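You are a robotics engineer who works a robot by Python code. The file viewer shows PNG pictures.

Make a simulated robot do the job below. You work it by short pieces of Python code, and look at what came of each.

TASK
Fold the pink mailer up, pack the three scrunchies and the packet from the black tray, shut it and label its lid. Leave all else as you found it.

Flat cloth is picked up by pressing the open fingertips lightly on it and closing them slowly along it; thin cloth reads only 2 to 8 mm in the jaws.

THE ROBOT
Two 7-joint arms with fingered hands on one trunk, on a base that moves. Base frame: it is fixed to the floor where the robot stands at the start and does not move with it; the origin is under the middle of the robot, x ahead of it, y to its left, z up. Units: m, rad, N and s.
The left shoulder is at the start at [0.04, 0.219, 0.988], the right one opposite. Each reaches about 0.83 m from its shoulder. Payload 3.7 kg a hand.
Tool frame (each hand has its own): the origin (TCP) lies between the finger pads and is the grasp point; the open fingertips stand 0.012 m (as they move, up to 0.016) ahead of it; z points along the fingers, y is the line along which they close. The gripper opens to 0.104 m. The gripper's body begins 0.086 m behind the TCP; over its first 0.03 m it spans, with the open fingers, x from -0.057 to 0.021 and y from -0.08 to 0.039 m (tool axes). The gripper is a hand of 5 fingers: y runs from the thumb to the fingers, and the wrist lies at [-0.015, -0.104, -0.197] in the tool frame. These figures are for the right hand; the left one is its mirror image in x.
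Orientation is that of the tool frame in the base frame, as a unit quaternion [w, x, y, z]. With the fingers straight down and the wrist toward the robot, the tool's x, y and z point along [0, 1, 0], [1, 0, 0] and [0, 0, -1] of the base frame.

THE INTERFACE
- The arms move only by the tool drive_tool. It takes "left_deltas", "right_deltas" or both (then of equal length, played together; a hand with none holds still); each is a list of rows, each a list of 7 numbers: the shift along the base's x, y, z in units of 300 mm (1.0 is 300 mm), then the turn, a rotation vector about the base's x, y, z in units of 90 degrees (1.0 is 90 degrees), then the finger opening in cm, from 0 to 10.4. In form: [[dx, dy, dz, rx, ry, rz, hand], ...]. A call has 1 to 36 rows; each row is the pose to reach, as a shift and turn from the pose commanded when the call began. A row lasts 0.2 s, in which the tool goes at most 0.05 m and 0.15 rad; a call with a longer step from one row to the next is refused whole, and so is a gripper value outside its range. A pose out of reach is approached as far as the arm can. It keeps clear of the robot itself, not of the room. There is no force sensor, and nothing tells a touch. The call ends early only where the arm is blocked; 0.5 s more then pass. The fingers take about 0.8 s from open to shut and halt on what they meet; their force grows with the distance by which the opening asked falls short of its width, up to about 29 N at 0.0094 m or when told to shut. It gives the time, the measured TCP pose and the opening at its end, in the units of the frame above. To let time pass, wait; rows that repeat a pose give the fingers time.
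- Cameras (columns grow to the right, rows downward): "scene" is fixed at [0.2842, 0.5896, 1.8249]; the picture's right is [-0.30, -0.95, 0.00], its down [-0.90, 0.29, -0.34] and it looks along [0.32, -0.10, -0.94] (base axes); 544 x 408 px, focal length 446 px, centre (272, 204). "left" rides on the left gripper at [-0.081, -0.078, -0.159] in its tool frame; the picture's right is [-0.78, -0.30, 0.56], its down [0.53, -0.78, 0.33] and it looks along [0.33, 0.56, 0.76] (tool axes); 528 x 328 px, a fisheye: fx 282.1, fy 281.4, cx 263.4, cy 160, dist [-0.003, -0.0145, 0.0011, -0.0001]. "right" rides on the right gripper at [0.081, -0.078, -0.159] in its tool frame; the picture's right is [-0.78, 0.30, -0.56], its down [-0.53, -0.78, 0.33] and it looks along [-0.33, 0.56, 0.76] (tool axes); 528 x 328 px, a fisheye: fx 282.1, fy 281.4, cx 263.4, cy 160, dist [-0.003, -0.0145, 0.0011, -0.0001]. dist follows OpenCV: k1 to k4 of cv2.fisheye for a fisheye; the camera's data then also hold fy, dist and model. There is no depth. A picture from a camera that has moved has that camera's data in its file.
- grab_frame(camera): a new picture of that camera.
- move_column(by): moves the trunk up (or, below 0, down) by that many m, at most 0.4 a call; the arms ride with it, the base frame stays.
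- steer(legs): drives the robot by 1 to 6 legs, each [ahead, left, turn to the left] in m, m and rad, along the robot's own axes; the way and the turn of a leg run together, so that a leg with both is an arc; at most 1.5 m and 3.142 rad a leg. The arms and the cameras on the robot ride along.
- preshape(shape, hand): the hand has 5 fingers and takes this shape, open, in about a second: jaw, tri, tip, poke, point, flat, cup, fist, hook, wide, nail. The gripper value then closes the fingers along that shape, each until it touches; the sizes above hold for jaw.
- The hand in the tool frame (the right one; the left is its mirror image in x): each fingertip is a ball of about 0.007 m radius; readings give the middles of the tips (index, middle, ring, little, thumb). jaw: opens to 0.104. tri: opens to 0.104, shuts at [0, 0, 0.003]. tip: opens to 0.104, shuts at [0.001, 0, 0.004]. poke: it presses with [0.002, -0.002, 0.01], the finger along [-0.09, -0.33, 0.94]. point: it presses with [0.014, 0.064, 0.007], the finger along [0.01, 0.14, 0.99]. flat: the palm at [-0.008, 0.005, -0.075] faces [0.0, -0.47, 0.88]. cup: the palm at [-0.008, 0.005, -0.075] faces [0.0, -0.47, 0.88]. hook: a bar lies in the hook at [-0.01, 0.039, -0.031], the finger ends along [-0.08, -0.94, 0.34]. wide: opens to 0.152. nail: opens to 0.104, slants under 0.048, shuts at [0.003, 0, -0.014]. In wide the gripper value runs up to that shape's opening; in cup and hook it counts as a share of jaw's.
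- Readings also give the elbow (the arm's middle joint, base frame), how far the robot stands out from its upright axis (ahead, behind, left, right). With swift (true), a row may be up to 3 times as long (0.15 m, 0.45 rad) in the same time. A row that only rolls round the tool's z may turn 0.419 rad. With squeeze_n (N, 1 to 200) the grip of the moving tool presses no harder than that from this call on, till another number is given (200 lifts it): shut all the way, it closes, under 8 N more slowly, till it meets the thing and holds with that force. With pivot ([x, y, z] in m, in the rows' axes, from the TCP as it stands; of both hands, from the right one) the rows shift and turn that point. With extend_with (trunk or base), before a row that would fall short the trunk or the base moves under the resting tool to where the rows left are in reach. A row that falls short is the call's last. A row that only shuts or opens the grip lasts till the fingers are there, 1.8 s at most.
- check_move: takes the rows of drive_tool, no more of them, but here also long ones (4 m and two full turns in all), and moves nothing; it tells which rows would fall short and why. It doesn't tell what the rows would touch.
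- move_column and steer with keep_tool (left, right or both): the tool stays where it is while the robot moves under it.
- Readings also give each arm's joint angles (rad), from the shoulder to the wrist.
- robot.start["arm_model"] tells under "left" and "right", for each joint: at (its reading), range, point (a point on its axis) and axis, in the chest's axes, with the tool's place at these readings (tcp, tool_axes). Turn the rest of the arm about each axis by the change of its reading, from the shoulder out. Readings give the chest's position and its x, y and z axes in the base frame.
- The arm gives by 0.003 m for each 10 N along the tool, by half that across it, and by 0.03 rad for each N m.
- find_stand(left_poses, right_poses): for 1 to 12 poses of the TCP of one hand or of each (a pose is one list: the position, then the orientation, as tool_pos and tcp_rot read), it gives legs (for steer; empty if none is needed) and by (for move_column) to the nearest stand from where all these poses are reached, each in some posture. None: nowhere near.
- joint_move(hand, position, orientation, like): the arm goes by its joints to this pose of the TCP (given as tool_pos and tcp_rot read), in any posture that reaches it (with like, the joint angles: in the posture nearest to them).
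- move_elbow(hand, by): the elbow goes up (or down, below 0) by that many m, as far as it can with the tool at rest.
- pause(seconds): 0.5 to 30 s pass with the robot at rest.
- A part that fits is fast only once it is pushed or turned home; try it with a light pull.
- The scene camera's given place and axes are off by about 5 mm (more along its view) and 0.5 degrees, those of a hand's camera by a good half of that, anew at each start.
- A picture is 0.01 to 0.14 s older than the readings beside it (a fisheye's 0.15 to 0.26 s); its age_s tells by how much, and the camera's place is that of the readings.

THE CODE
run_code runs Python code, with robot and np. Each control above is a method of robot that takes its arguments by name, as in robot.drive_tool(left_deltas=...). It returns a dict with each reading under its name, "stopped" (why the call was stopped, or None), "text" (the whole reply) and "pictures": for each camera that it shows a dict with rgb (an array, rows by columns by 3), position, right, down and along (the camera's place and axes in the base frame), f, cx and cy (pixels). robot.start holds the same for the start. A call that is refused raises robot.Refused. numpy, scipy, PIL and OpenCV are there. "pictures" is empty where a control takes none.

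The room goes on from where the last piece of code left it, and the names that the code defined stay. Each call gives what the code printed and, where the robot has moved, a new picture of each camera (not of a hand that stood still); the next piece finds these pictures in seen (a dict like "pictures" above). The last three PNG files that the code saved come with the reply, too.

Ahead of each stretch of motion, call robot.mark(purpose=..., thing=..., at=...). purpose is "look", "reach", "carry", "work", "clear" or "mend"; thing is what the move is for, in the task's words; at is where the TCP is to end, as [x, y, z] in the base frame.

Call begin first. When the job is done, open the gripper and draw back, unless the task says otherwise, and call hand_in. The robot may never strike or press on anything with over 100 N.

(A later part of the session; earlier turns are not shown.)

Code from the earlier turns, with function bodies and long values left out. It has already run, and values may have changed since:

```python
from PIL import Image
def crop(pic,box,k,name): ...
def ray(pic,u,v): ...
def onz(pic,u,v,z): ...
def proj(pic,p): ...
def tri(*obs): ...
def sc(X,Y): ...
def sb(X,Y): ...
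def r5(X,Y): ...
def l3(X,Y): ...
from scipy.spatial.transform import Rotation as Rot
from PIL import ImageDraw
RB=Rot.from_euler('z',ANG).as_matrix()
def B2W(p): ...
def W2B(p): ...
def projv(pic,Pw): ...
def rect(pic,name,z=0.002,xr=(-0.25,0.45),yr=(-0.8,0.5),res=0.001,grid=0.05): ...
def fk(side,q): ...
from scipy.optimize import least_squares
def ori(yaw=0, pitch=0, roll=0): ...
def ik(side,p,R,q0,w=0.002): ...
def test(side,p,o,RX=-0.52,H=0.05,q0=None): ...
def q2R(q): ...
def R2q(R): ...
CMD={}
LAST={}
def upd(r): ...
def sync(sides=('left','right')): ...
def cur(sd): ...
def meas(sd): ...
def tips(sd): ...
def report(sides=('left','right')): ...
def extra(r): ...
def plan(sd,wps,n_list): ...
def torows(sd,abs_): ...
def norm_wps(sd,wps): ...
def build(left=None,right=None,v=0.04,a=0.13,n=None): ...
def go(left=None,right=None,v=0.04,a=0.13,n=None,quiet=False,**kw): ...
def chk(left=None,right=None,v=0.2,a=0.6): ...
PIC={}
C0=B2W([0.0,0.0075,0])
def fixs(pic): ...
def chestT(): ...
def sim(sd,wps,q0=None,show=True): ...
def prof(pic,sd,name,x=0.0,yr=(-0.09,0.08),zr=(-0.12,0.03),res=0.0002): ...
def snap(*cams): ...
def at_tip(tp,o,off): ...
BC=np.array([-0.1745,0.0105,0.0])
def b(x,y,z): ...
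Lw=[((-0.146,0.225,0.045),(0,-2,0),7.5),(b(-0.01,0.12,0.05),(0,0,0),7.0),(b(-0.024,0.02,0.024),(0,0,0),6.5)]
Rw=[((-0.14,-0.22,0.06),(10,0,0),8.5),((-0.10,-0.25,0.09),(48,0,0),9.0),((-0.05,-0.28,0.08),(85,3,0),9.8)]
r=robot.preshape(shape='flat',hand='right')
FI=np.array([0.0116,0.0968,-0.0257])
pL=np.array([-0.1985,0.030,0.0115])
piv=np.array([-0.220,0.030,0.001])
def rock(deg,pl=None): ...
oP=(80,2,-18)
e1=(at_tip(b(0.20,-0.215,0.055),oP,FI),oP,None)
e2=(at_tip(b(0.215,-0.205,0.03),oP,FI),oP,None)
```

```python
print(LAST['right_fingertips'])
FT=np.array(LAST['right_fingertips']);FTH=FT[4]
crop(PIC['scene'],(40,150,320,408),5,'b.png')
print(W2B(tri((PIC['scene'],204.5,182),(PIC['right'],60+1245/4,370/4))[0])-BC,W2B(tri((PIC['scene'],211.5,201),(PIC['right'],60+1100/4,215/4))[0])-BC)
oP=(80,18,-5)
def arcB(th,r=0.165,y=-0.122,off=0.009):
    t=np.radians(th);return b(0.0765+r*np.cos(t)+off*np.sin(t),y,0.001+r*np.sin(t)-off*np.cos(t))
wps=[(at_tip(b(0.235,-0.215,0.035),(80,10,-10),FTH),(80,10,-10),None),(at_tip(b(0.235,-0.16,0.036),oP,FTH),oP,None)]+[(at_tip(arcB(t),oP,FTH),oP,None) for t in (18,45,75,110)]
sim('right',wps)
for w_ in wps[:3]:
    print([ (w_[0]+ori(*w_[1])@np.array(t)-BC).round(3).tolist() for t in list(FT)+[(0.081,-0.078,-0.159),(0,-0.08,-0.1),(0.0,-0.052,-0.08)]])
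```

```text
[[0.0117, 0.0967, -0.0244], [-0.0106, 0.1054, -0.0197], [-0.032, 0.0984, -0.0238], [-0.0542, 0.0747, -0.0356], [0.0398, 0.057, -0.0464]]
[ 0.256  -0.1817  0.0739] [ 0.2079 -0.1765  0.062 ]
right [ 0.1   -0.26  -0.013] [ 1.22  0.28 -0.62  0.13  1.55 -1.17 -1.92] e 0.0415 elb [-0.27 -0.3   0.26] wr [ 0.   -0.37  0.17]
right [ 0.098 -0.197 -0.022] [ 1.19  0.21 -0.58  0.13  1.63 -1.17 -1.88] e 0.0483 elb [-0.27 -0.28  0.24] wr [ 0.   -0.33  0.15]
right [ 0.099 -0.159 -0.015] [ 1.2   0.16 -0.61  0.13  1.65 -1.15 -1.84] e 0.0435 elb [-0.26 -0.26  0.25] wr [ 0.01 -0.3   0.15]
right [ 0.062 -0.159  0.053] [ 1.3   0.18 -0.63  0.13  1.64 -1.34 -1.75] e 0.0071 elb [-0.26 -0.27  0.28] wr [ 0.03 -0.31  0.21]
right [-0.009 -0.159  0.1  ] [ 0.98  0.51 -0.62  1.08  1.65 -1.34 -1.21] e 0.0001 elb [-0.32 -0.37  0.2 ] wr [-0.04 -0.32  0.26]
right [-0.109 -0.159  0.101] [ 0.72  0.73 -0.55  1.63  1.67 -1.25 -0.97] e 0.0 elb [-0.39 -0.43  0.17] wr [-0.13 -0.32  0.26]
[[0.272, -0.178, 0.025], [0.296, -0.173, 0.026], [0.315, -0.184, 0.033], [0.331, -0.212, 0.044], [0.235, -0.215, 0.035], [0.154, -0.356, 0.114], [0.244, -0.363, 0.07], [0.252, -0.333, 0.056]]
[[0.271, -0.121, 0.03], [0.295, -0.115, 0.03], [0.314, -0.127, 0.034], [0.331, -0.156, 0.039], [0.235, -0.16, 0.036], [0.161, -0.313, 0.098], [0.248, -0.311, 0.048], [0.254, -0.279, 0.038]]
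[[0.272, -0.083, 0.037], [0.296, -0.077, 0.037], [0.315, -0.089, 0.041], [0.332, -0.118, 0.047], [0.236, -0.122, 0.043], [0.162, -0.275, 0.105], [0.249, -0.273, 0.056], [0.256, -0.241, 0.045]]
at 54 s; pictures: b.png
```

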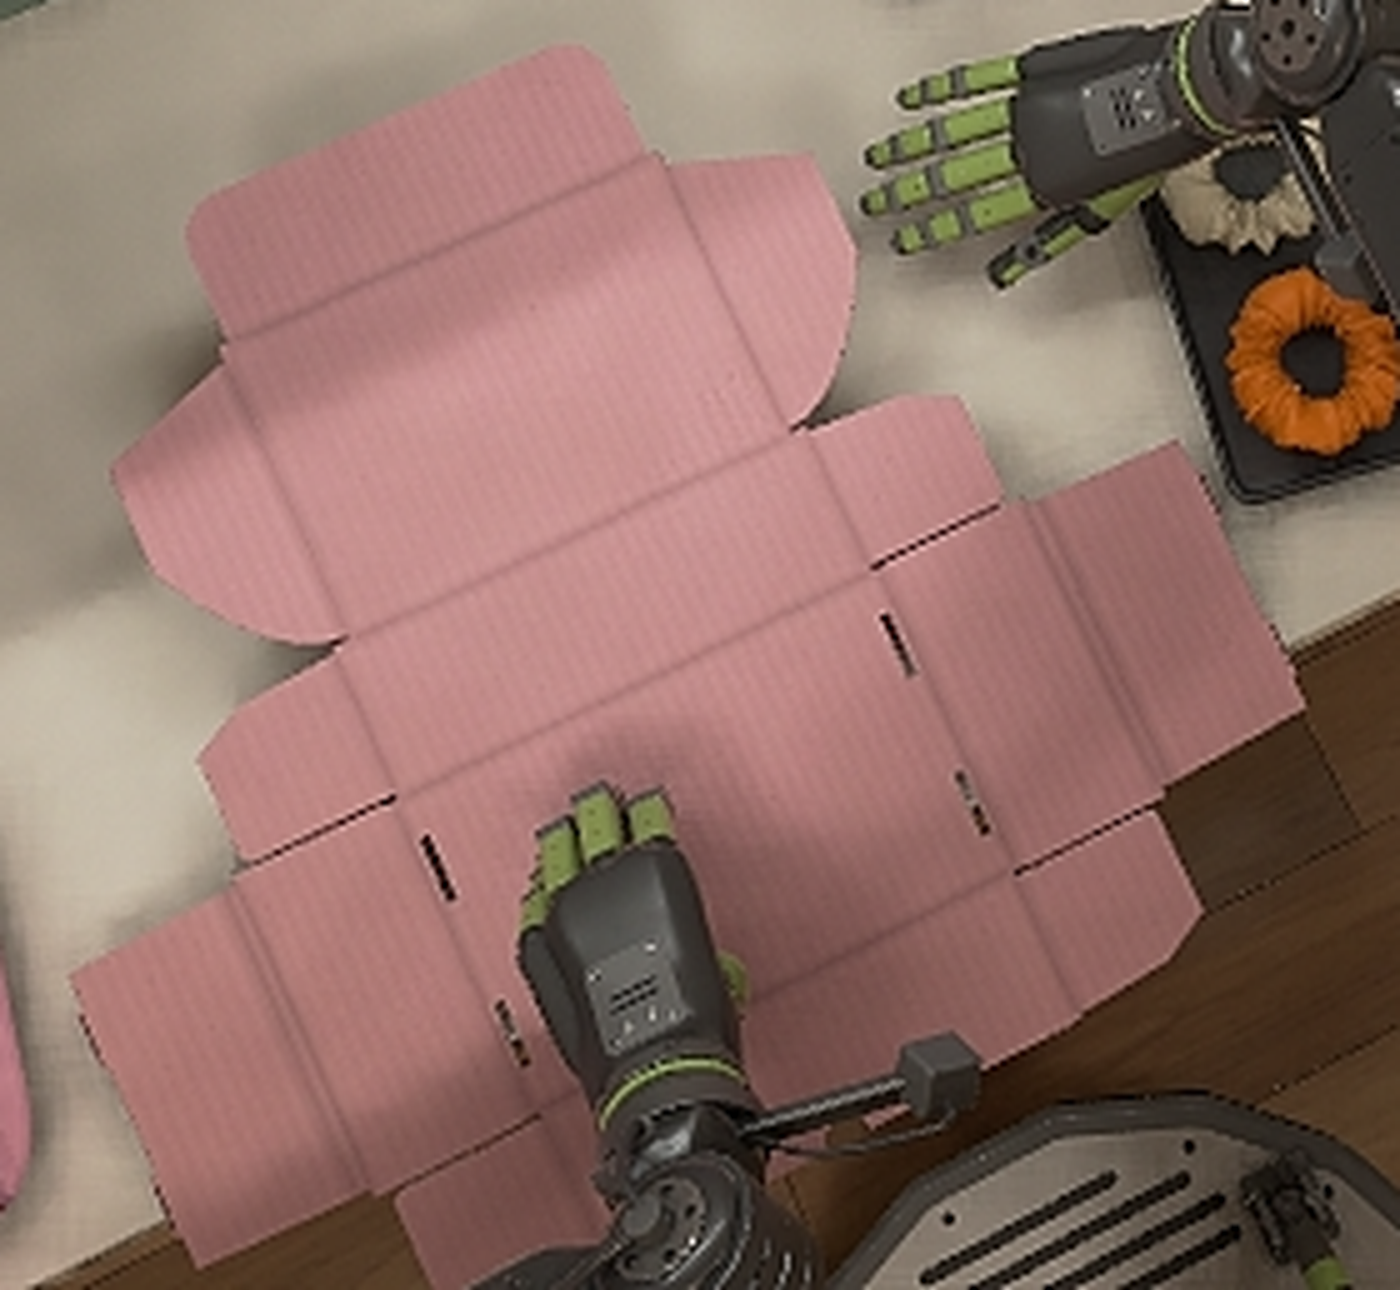

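```python
def pw(tp,o,off=None): return (at_tip(tp,o,FTH if off is None else off),o,None)
Rw=[pw(b(0.182,-0.18,0.037),(74,12,-10)),pw(b(0.186,-0.122,0.040),(72,17,-5)),pw(arcB(30,0.122),(74,17,-5))]+[pw(arcB(t,r_),(yw,17,-5)) for t,r_,yw in ((45,0.132,79),(60,0.142,84),(75,0.15,87),(90,0.152,88),(106,0.152,88))]
sim('right',Rw)
chk(right=Rw)
```

```text
right [ 0.042 -0.227 -0.012] [ 1.02  0.38 -0.57  0.54  1.53 -1.22 -1.63] e 0.0 elb [-0.3  -0.33  0.2 ] wr [-0.01 -0.36  0.16]
right [ 0.042 -0.164 -0.017] [ 1.01  0.28 -0.55  0.5   1.56 -1.19 -1.56] e 0.0 elb [-0.29 -0.3   0.2 ] wr [-0.01 -0.31  0.14]
right [ 0.044 -0.163 -0.003] [ 1.06  0.27 -0.56  0.45  1.56 -1.23 -1.59] e 0.0 elb [-0.29 -0.3   0.21] wr [ 0.   -0.31  0.16]
right [ 0.038 -0.16   0.031] [ 1.1   0.29 -0.57  0.51  1.57 -1.33 -1.57] e 0.0 elb [-0.28 -0.3   0.22] wr [ 0.01 -0.32  0.19]
right [ 0.021 -0.157  0.062] [ 1.09  0.33 -0.58  0.66  1.58 -1.42 -1.5 ] e 0.0 elb [-0.29 -0.32  0.22] wr [ 0.01 -0.31  0.22]
right [-0.008 -0.155  0.086] [ 1.02  0.41 -0.57  0.92  1.61 -1.47 -1.37] e 0.0 elb [-0.3  -0.34  0.21] wr [-0.01 -0.31  0.24]
right [-0.045 -0.154  0.096] [ 0.92  0.5  -0.55  1.18  1.63 -1.47 -1.24] e 0.0 elb [-0.33 -0.37  0.19] wr [-0.05 -0.31  0.25]
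right [-0.088 -0.154  0.092] [ 0.79  0.59 -0.51  1.42  1.65 -1.43 -1.14] e 0.0 elb [-0.36 -0.39  0.17] wr [-0.09 -0.31  0.25]
every row is in reach
right fingertips at the last pose, as now bent (base frame): [[0.533, 0.698, 0.902], [0.555, 0.711, 0.902], [0.576, 0.705, 0.906], [0.602, 0.682, 0.913], [0.51, 0.65, 0.91]]
at 54 s; pictures: scene
```

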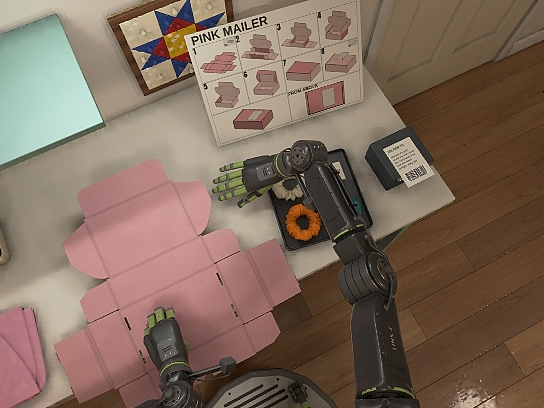

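```python
robot.mark(purpose='work',thing='pink mailer back wall',at=list(map(float,B2W(Rw[-1][0]))))
go(left=[None,None,rock(3),rock(-1)],right=Rw[:4],v=0.02,n=[2,3,4,2])
print(tips('left'));print(tips('right')-BC)
snap('scene','left','right')
crop(PIC['scene'],(40,130,320,408),4,'b.png')
```

```text
>> left joints allow a turn about the tool's z of: [4.363, -0.349]
>> right joints allow a turn about the tool's z of: [3.142, 0.0]
t 57.7 stopped None
left p [-0.197   0.03    0.0146] err [0.0013 0.     0.0035] rot err [-0.3 -1.2 -0. ] w 0.0618 q [ 0.79  0.42 -1.25  2.09  0.27 -1.73  1.32] elbow [-0.35  0.33  0.14]
right p [ 0.0393 -0.1616  0.032 ] err [ 0.0013 -0.0013  0.0014] rot err [-0.4 -0.  -0.4] w 0.096 q [ 1.1   0.28 -0.53  0.5   1.53 -1.34 -1.57] elbow [-0.28 -0.3   0.22]
[[-0.1572  0.0246  0.0107]
 [-0.1585  0.0408  0.0123]
 [-0.1568  0.057   0.0141]
 [-0.1545  0.072   0.0268]
 [-0.2375  0.0299  0.0113]]
[[ 0.2144 -0.0859  0.0829]
 [ 0.2387 -0.0797  0.0817]
 [ 0.2579 -0.0916  0.0855]
 [ 0.274  -0.1215  0.092 ]
 [ 0.1778 -0.1226  0.0889]]
at 58 s; pictures: scene, right, left, b.png
```

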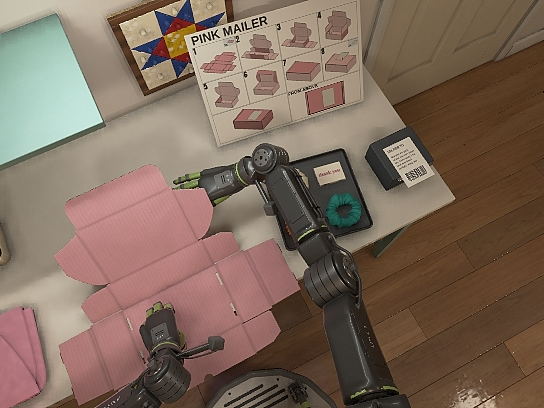

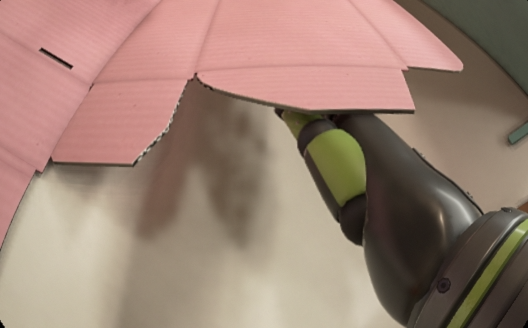

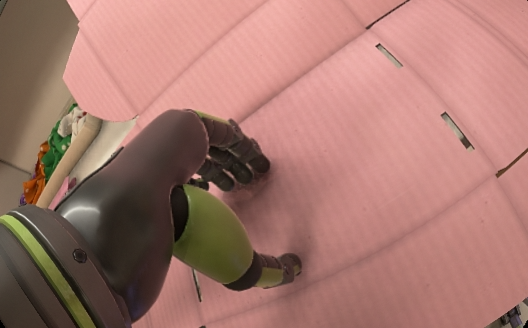

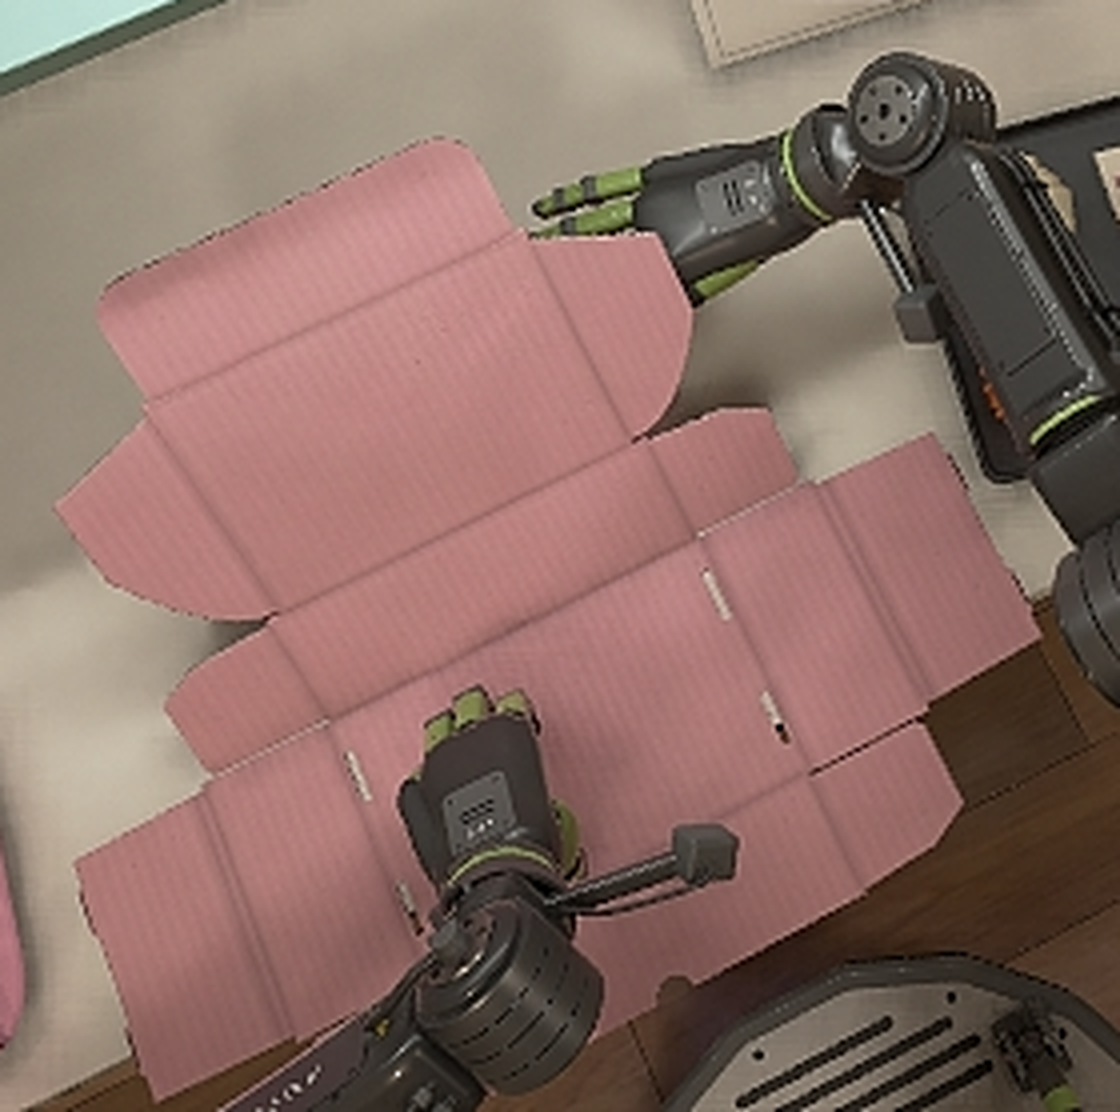

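```python
def boxmodel(st):
    g=lambda k:np.radians(st.get(k,0.0))
    polys={};Z=np.array([0,0,1.]);Yv=np.array([0,1.,0]);Xv=np.array([1.,0,0]);z0=Z*0.001
    polys['base']=[z0+[-.0765,-.1195,0],z0+[.0765,-.1195,0],z0+[.0765,.1195,0],z0+[-.0765,.1195,0]]
    ear=[(0.004,0),(0.004,0.069),(0.007,0.072),(0.057,0.072),(0.070,0.047),(0.073,0)]
    dust=[(0.002,0),(0.008,0.02),(0.028,0.044),(0.068,0.067),(0.120,0.067),(0.143,0)]
    def rn(a,d): return d*np.cos(a)+Z*np.sin(a),-d*np.sin(a)+Z*np.cos(a)
    for nm,sg in (('F',-1),('B',1)):
        h=z0+Xv*sg*.0765;r,n=rn(g(nm),Xv*sg)
        polys[nm]=[h-Yv*.117,h+Yv*.117,h+Yv*.117+r*.0745,h-Yv*.117+r*.0745]
        for sn,sy in (('L',1),('R',-1)):
            a=g('e'+nm+sn);d=Yv*sy*np.cos(a)+n*np.sin(a)
            polys['e'+nm+sn]=[h+Yv*sy*.117+r*u+d*s_ for u,s_ in ear]
        if nm=='B':
            h2=h+r*.0745;r2,n2=rn(g('B')+g('lid'),Xv)
            polys['lid']=[h2-Yv*.108,h2+Yv*.108,h2+Yv*.108+r2*.15,h2-Yv*.108+r2*.15]
            for sn,sy in (('L',1),('R',-1)):
                a=g('d'+sn);d=Yv*sy*np.cos(a)+n2*np.sin(a)
                polys['d'+sn]=[h2+Yv*sy*.108+r2*u+d*s_ for u,s_ in dust]
            h3=h2+r2*.15;r3,_=rn(g('B')+g('lid')+g('tuck'),Xv)
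            polys['tuck']=[h3+Yv*y+r3*u for u,y in [(0,-.104),(0,.104),(.055,.104),(.064,.1),(.068,.091),(.068,-.091),(.064,-.1),(.055,-.104)]]
    for sn,sy in (('L',1),('R',-1)):
        h=z0+Yv*sy*.1195;r,_=rn(g('o'+sn),Yv*sy);h2=h+r*.0755
        polys['o'+sn]=[h-Xv*.0765,h+Xv*.0765,h2+Xv*.0765,h2-Xv*.0765]
        r2,_=rn(g('o'+sn)+g('i'+sn)/2,Yv*sy);h3=h2+r2*.0065;r3,_=rn(g('o'+sn)+g('i'+sn),Yv*sy)
        polys['i'+sn]=[h3-Xv*.073,h3+Xv*.073,h3+Xv*.0705+r3*.072,h3-Xv*.0705+r3*.072]
    Rz=Rot.from_euler('z',st.get('yaw',0),degrees=True).as_matrix();c=np.array([st['x'],st['y'],st.get('z',0)])
    return {k:np.array(v)@Rz.T+c for k,v in polys.items()}
def overlay(pic,st,name,box=None,k=4,only=None):
    H,Wd=pic['rgb'].shape[:2];box=box or (0,0,Wd,H)
    im=Image.fromarray(pic['rgb']).crop(box).resize(((box[2]-box[0])*k,(box[3]-box[1])*k),Image.LANCZOS);d=ImageDraw.Draw(im,'RGBA')
    off=0.5 if pic.get('model')=='fisheye' else 0
    for nm,pl in boxmodel(st).items():
        if only and nm not in only: continue
        pl=np.vstack([pl,pl[:1]]);P_=np.vstack([np.linspace(pl[i],pl[i+1],8) for i in range(len(pl)-1)])
        u,v=projv(pic,C0+P_@RB.T);d.line([((a+off-box[0])*k,(c+off-box[1])*k) for a,c in zip(u,v)],fill=(0,80,255,170),width=1)
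    im.save(name)
def fitpts(st,free,obs):
    # obs: (pic,u,v,panel,index)
    def f(x):
        s2=dict(st);s2.update(dict(zip(free,x)));M=boxmodel(s2)
        return np.concatenate([proj(p,B2W(M[n][i]))-[u,v] for p,u,v,n,i in obs]+[1e-3*(x-np.array([st.get(k,0) for k in free]))])
    r=least_squares(f,np.array([st.get(k,0.0) for k in free],float),x_scale=[0.001 if k in 'xyz' else 1 for k in free])
    s2=dict(st);s2.update({k:round(float(v),4) for k,v in zip(free,r.x)});print({k:s2[k] for k in free},'res',r.fun[:2*len(obs)].round(1));return s2
go(right=Rw[4:],v=0.025)
print(tips('right')-BC)
snap('scene','left','right')
ST=dict(x=-0.1745,y=0.0105,yaw=0,B=100,lid=6)
overlay(PIC['scene'],ST,'b.png',(20,150,320,408))
```

```text
>> right joints allow a turn about the tool's z of: [2.443, -2.094]
t 59.8 stopped None
right p [-0.0879 -0.1552  0.0939] err [-0.0001 -0.0012  0.0016] rot err [ 0.1 -0.1 -0.2] w 0.096 q [ 0.79  0.61 -0.54  1.41  1.67 -1.42 -1.16] elbow [-0.36 -0.39  0.17]
[[ 0.0734 -0.081   0.1456]
 [ 0.0964 -0.071   0.1445]
 [ 0.1173 -0.0797  0.1482]
 [ 0.138  -0.1067  0.1545]
 [ 0.0417 -0.1228  0.1515]]
at 60 s; pictures: scene, right, b.png
```

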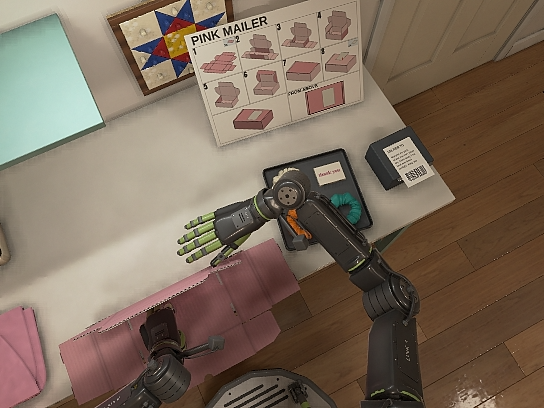

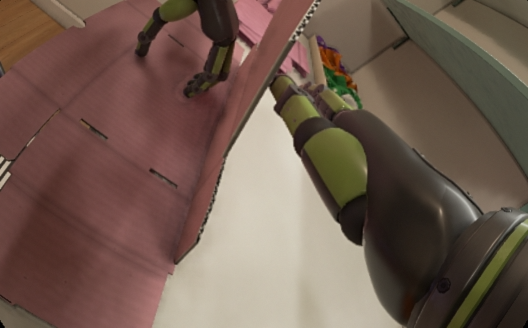

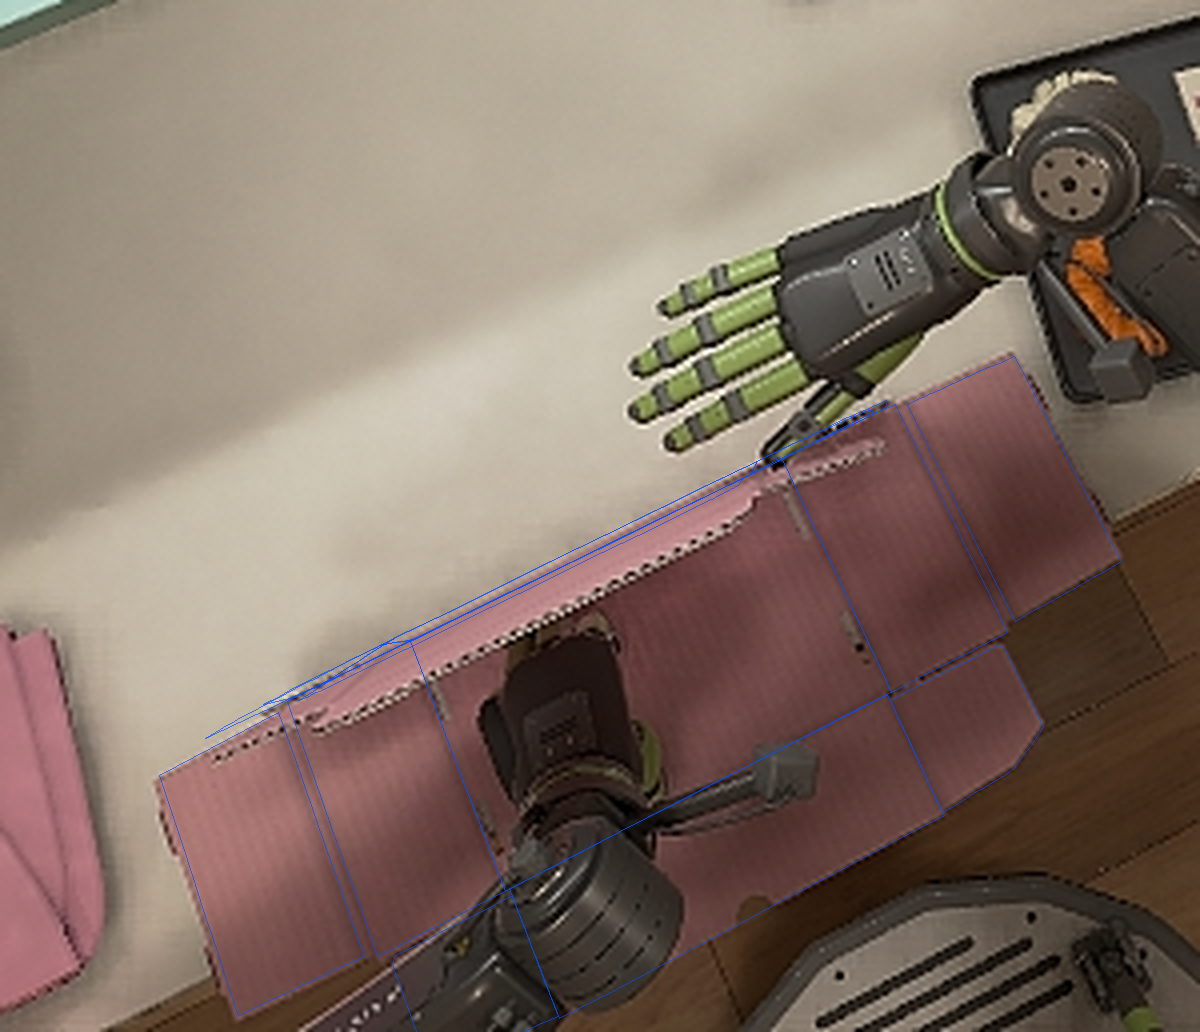

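```python
ST.update(B=98,lid=14)
overlay(PIC['right'],ST,'a.png',(60,0,360,328),k=4)
overlay(PIC['scene'],ST,'b.png',(20,220,320,408))
```

```text
at 60 s; pictures: a.png, b.png
```

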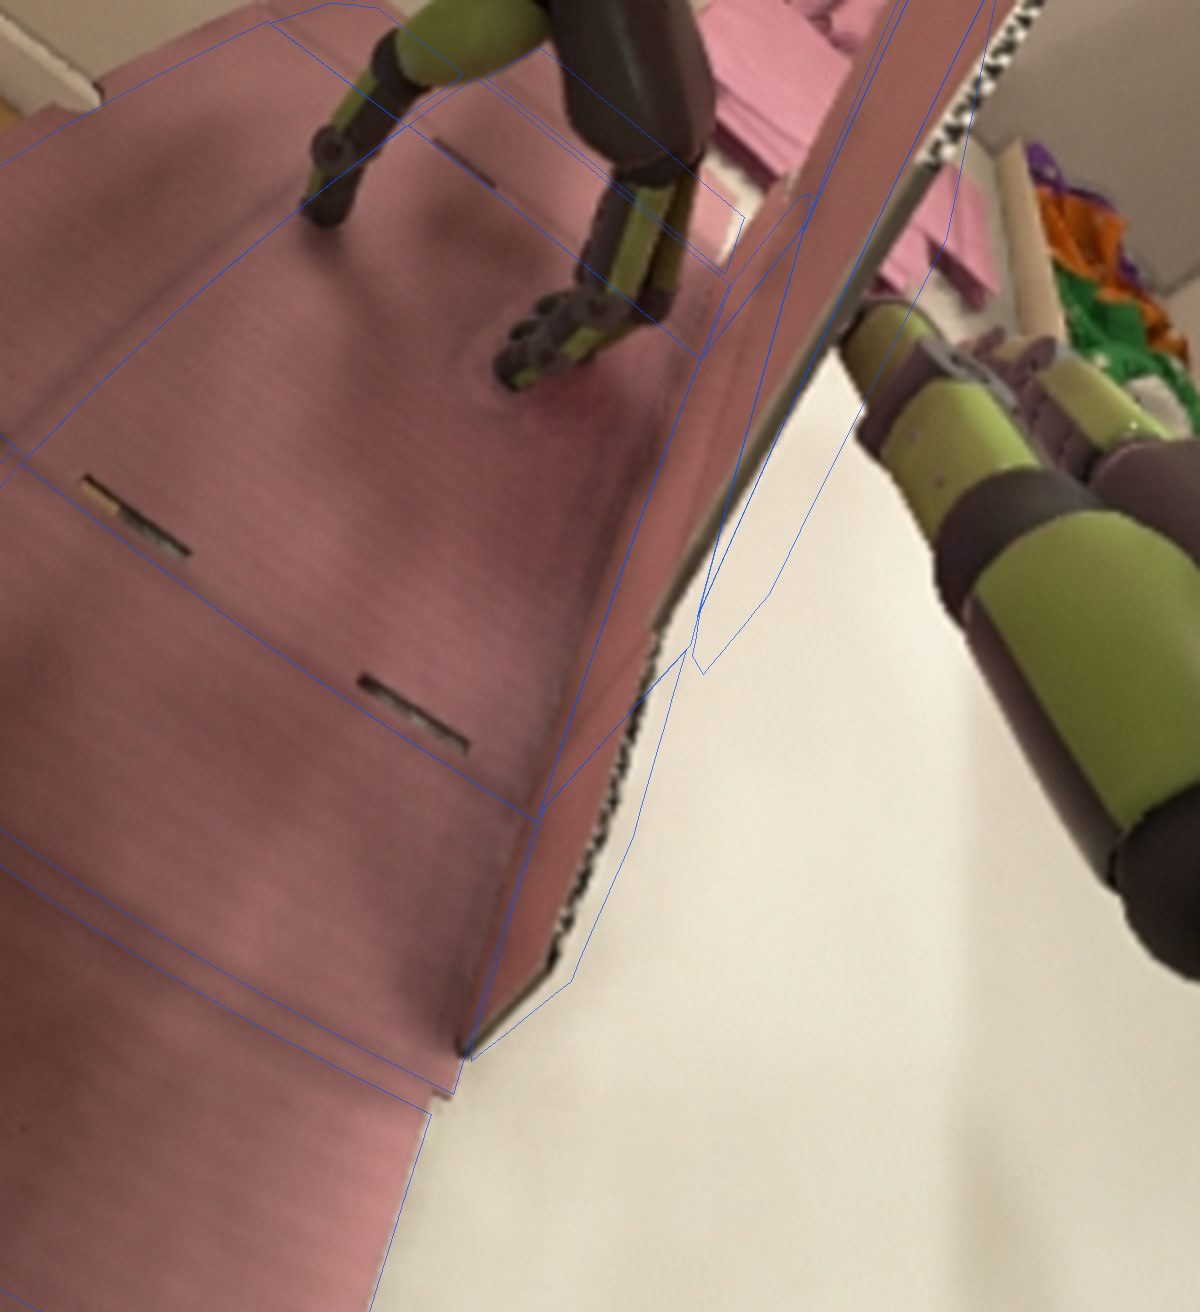

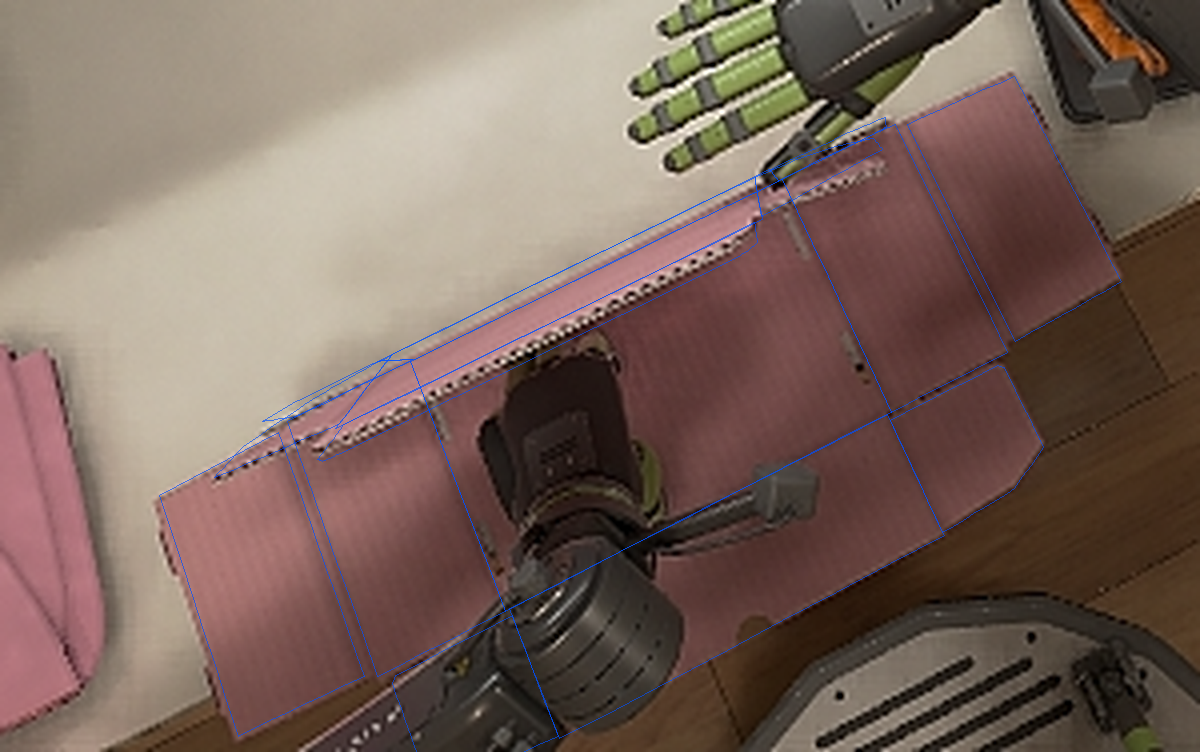

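```python
FI=FT[0]
robot.mark(purpose='reach',thing='pink mailer back right ear',at=list(map(float,B2W(pw(b(0.105,-0.168,0.046),(84,10,-5),FI)[0]))))
Rw=[pw(arcB(80,0.152),(88,17,-5)),pw(b(0.118,-0.20,0.14),(86,14,-5)),pw(b(0.095,-0.213,0.09),(84,12,-5)),pw(b(0.108,-0.168,0.047),(84,10,-5),FI)]
Lw=[None,(b(-0.022,0.025,0.021),(-12,0,0),None),(b(-0.016,0.04,0.021),(-45,0,0),None),(b(-0.006,0.05,0.019),(-75,0,0),None)]
sim('right',Rw);sim('left',Lw)
for w_ in Rw[1:]:
    print([ (w_[0]+ori(*w_[1])@np.array(t)-BC).round(3).tolist() for t in list(FT)+[(0.081,-0.078,-0.159),(0,-0.08,-0.1)]])
go(left=Lw+[(b(-0.006,0.05,0.011),None,None)],right=Rw,v=0.025,a=0.145)
snap('scene','left','right')
ST.update(B=87,lid=0)
overlay(PIC['right'],ST,'a.png',(0,0,400,328),k=3)
overlay(PIC['scene'],ST,'b.png',(20,190,320,408))
```

```text
right [-0.019 -0.154  0.092] [ 1.    0.45 -0.59  0.99  1.64 -1.47 -1.34] e 0.0 elb [-0.31 -0.35  0.2 ] wr [-0.02 -0.31  0.25]
right [-0.015 -0.237  0.085] [ 1.04  0.54 -0.57  0.86  1.64 -1.55 -1.46] e 0.0 elb [-0.32 -0.38  0.22] wr [-0.02 -0.39  0.25]
right [-0.04  -0.253  0.036] [ 0.89  0.61 -0.56  1.    1.63 -1.47 -1.45] e 0.0 elb [-0.35 -0.4   0.19] wr [-0.05 -0.4   0.21]
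right [-0.061 -0.25   0.007] [ 0.79  0.64 -0.56  1.11  1.61 -1.41 -1.42] e 0.0 elb [-0.37 -0.41  0.17] wr [-0.08 -0.39  0.18]
left [-0.198  0.03   0.011] [ 0.79  0.42 -1.25  2.08  0.29 -1.72  1.31] e 0.0 elb [-0.35  0.33  0.14] wr [-0.3   0.05  0.21]
left [-0.196  0.036  0.021] [ 0.82  0.51 -1.24  2.13  0.37 -1.56  1.14] e 0.0 elb [-0.35  0.35  0.16] wr [-0.3   0.07  0.22]
left [-0.19   0.05   0.021] [ 0.89  0.71 -1.23  2.07  0.77 -1.11  0.51] e 0.0 elb [-0.36  0.41  0.2 ] wr [-0.25  0.14  0.22]
left [-0.18   0.061  0.019] [ 0.92  0.71 -1.16  1.86  1.3  -1.03 -0.33] e 0.0001 elb [-0.36  0.41  0.2 ] wr [-0.19  0.17  0.22]
[[0.15, -0.158, 0.131], [0.173, -0.15, 0.13], [0.194, -0.16, 0.134], [0.213, -0.187, 0.142], [0.118, -0.2, 0.14], [0.059, -0.355, 0.213], [0.146, -0.348, 0.162]]
[[0.129, -0.173, 0.079], [0.152, -0.166, 0.078], [0.172, -0.176, 0.083], [0.191, -0.203, 0.091], [0.095, -0.213, 0.09], [0.031, -0.363, 0.168], [0.117, -0.361, 0.117]]
[[0.108, -0.168, 0.047], [0.131, -0.161, 0.046], [0.152, -0.171, 0.051], [0.17, -0.198, 0.06], [0.074, -0.208, 0.059], [0.01, -0.354, 0.143], [0.096, -0.355, 0.092]]
>> left joints allow a turn about the tool's z of: [2.967, -2.793]
>> right joints allow a turn about the tool's z of: [2.967, -1.571]
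t 63.5 stopped None
left p [-0.1783  0.0598  0.0157] err [ 0.0022 -0.0007  0.0047] rot err [-0.4 -0.3  0.1] w 0.0628 q [ 1.03  0.73 -1.33  1.85  1.34 -0.92 -0.3 ] elbow [-0.35  0.41  0.23]
right p [-0.062  -0.2489  0.0077] err [-0.0011  0.0006  0.0003] rot err [0.1 0.1 0. ] w 0.096 q [ 0.78  0.64 -0.56  1.11  1.62 -1.41 -1.43] elbow [-0.37 -0.4   0.18]
at 63 s; pictures: scene, right, left, a.png, b.png
```

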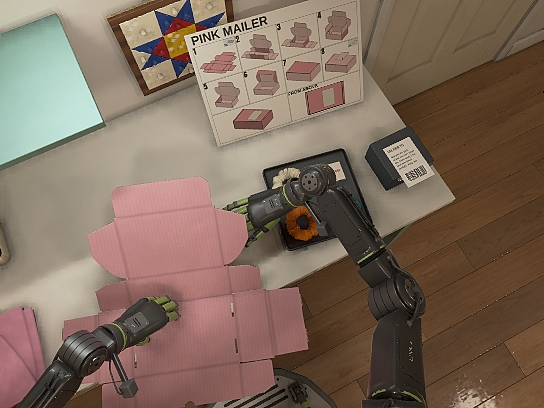

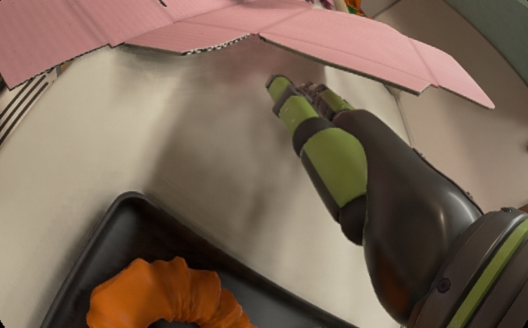

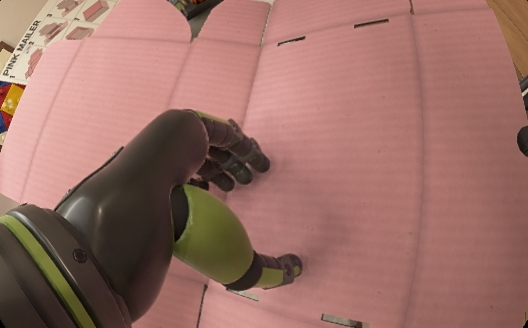

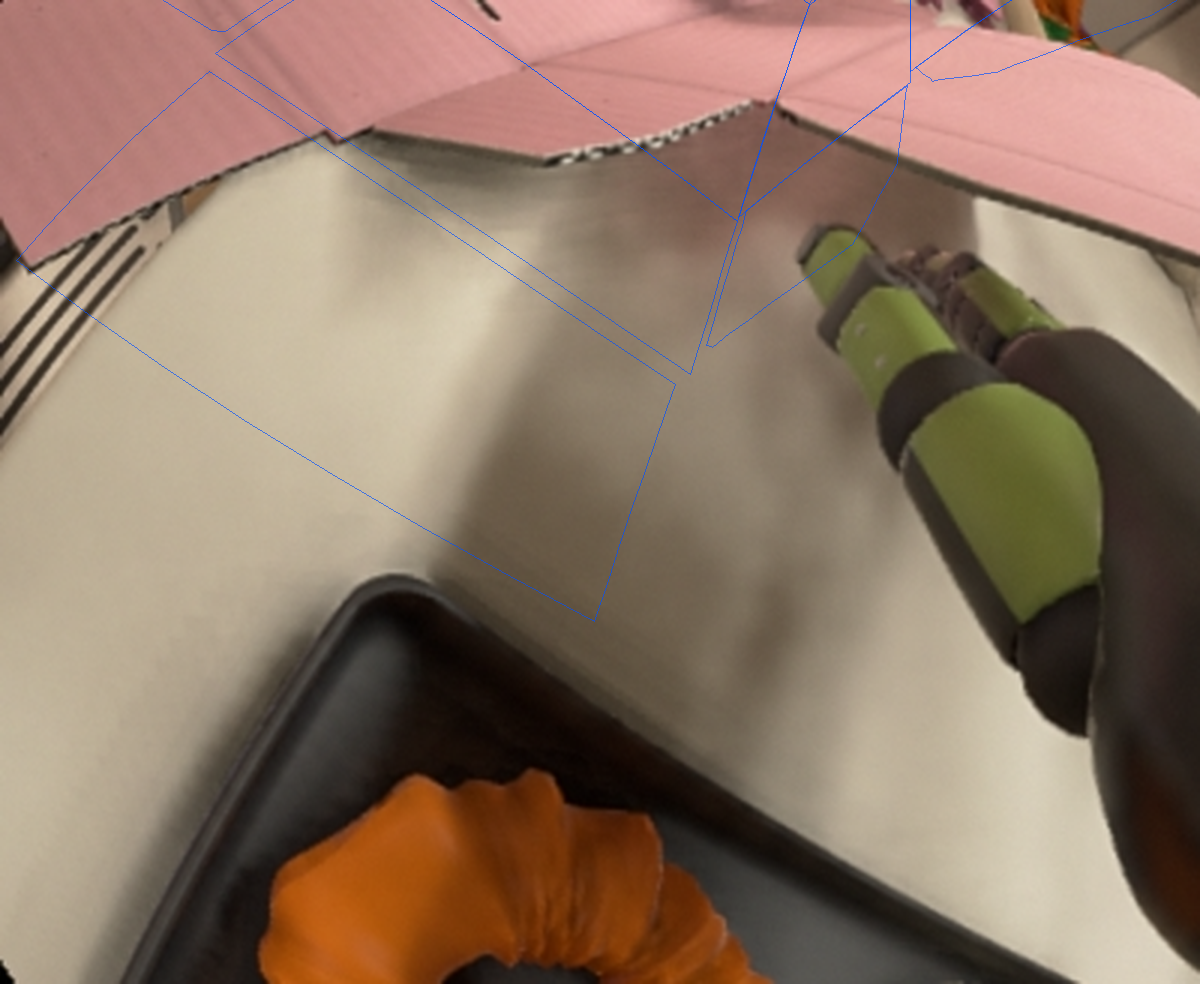

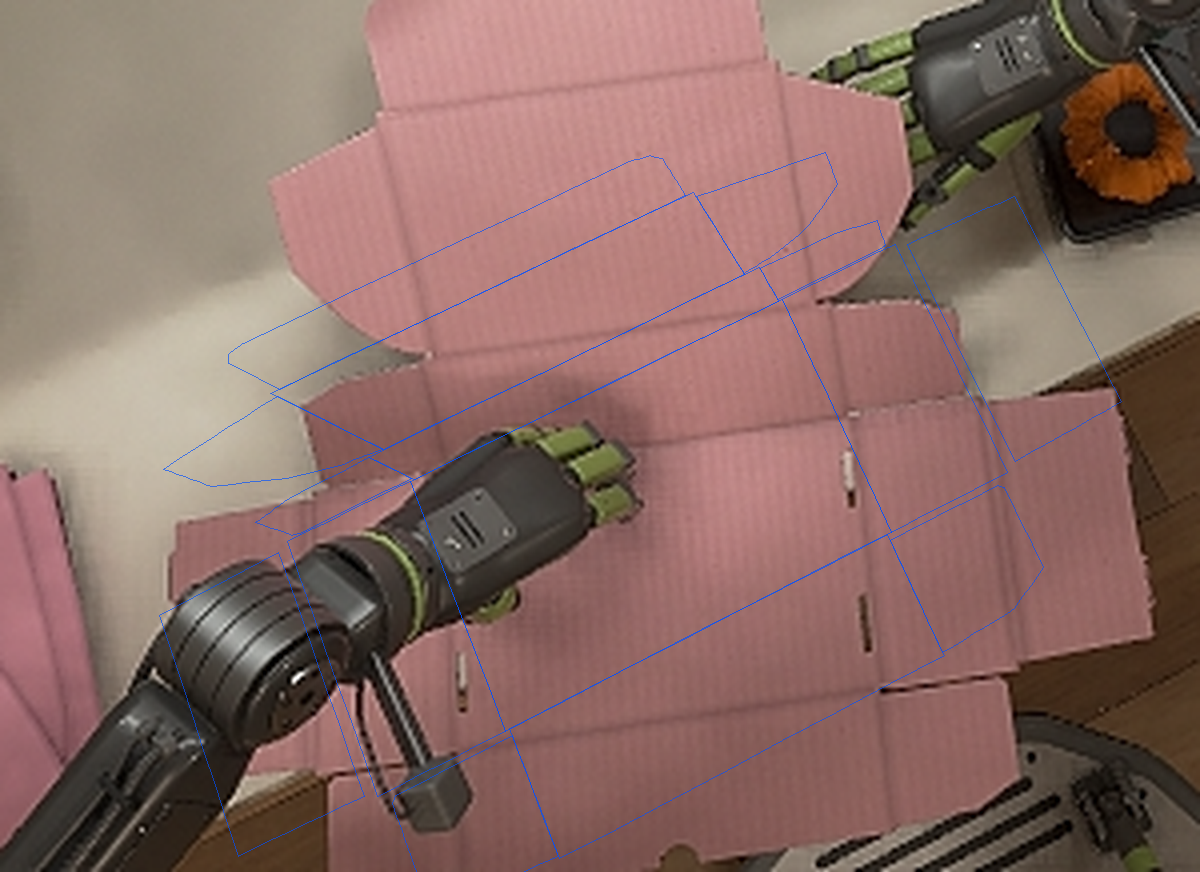

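```python
crop(PIC['scene'],(40,160,330,408),5,'a.png')
s4=lambda X,Y:(PIC['scene'],20+X/4,190+Y/4)
r3=lambda X,Y:(PIC['right'],X/3,Y/3)
obs=[s4(878,690)+('base',0),s4(852,416)+('base',1),s4(1152,636)+('iR',3),s4(1116,390)+('iR',2),s4(176,522)+('iL',2),
     s4(828,304)+('B',3),s4(425,357)+('B',2),s4(779,61)+('lid',3),s4(380,113)+('lid',2),s4(268,184)+('dL',4),s4(902,99)+('dR',4),
     r3(30,271)+('iR',2),r3(550,160)+('eBR',3)]
ST.update(yaw=-19,x=-0.2,y=0,B=40,lid=0)
ST=fitpts(ST,['x','y','yaw','B','lid','dR'],obs)
overlay(PIC['scene'],ST,'b.png',(20,160,320,408))
print(tips('left'))
```

```text
{'x': -0.2143, 'y': 0.0201, 'yaw': -19.1157, 'B': 40.3447, 'lid': -1.3252, 'dR': -1.7619} res [ 1.1 -0.4  0.5  0.1 -0.1  0.8 -0.7  0.3  1.7 -1.   1.1  0.5 -0.1  0.9 -0.3  0.9  0.4  0.6  0.8 -0.6  1.  -0.2  4.9  0.7 -3.7  0.4]
[[-0.1731  0.02    0.0119]
 [-0.1574  0.0247  0.0112]
 [-0.1417  0.0281  0.0156]
 [-0.1268  0.0298  0.0284]
 [-0.189   0.0989  0.0122]]
at 63 s; pictures: a.png, b.png
```

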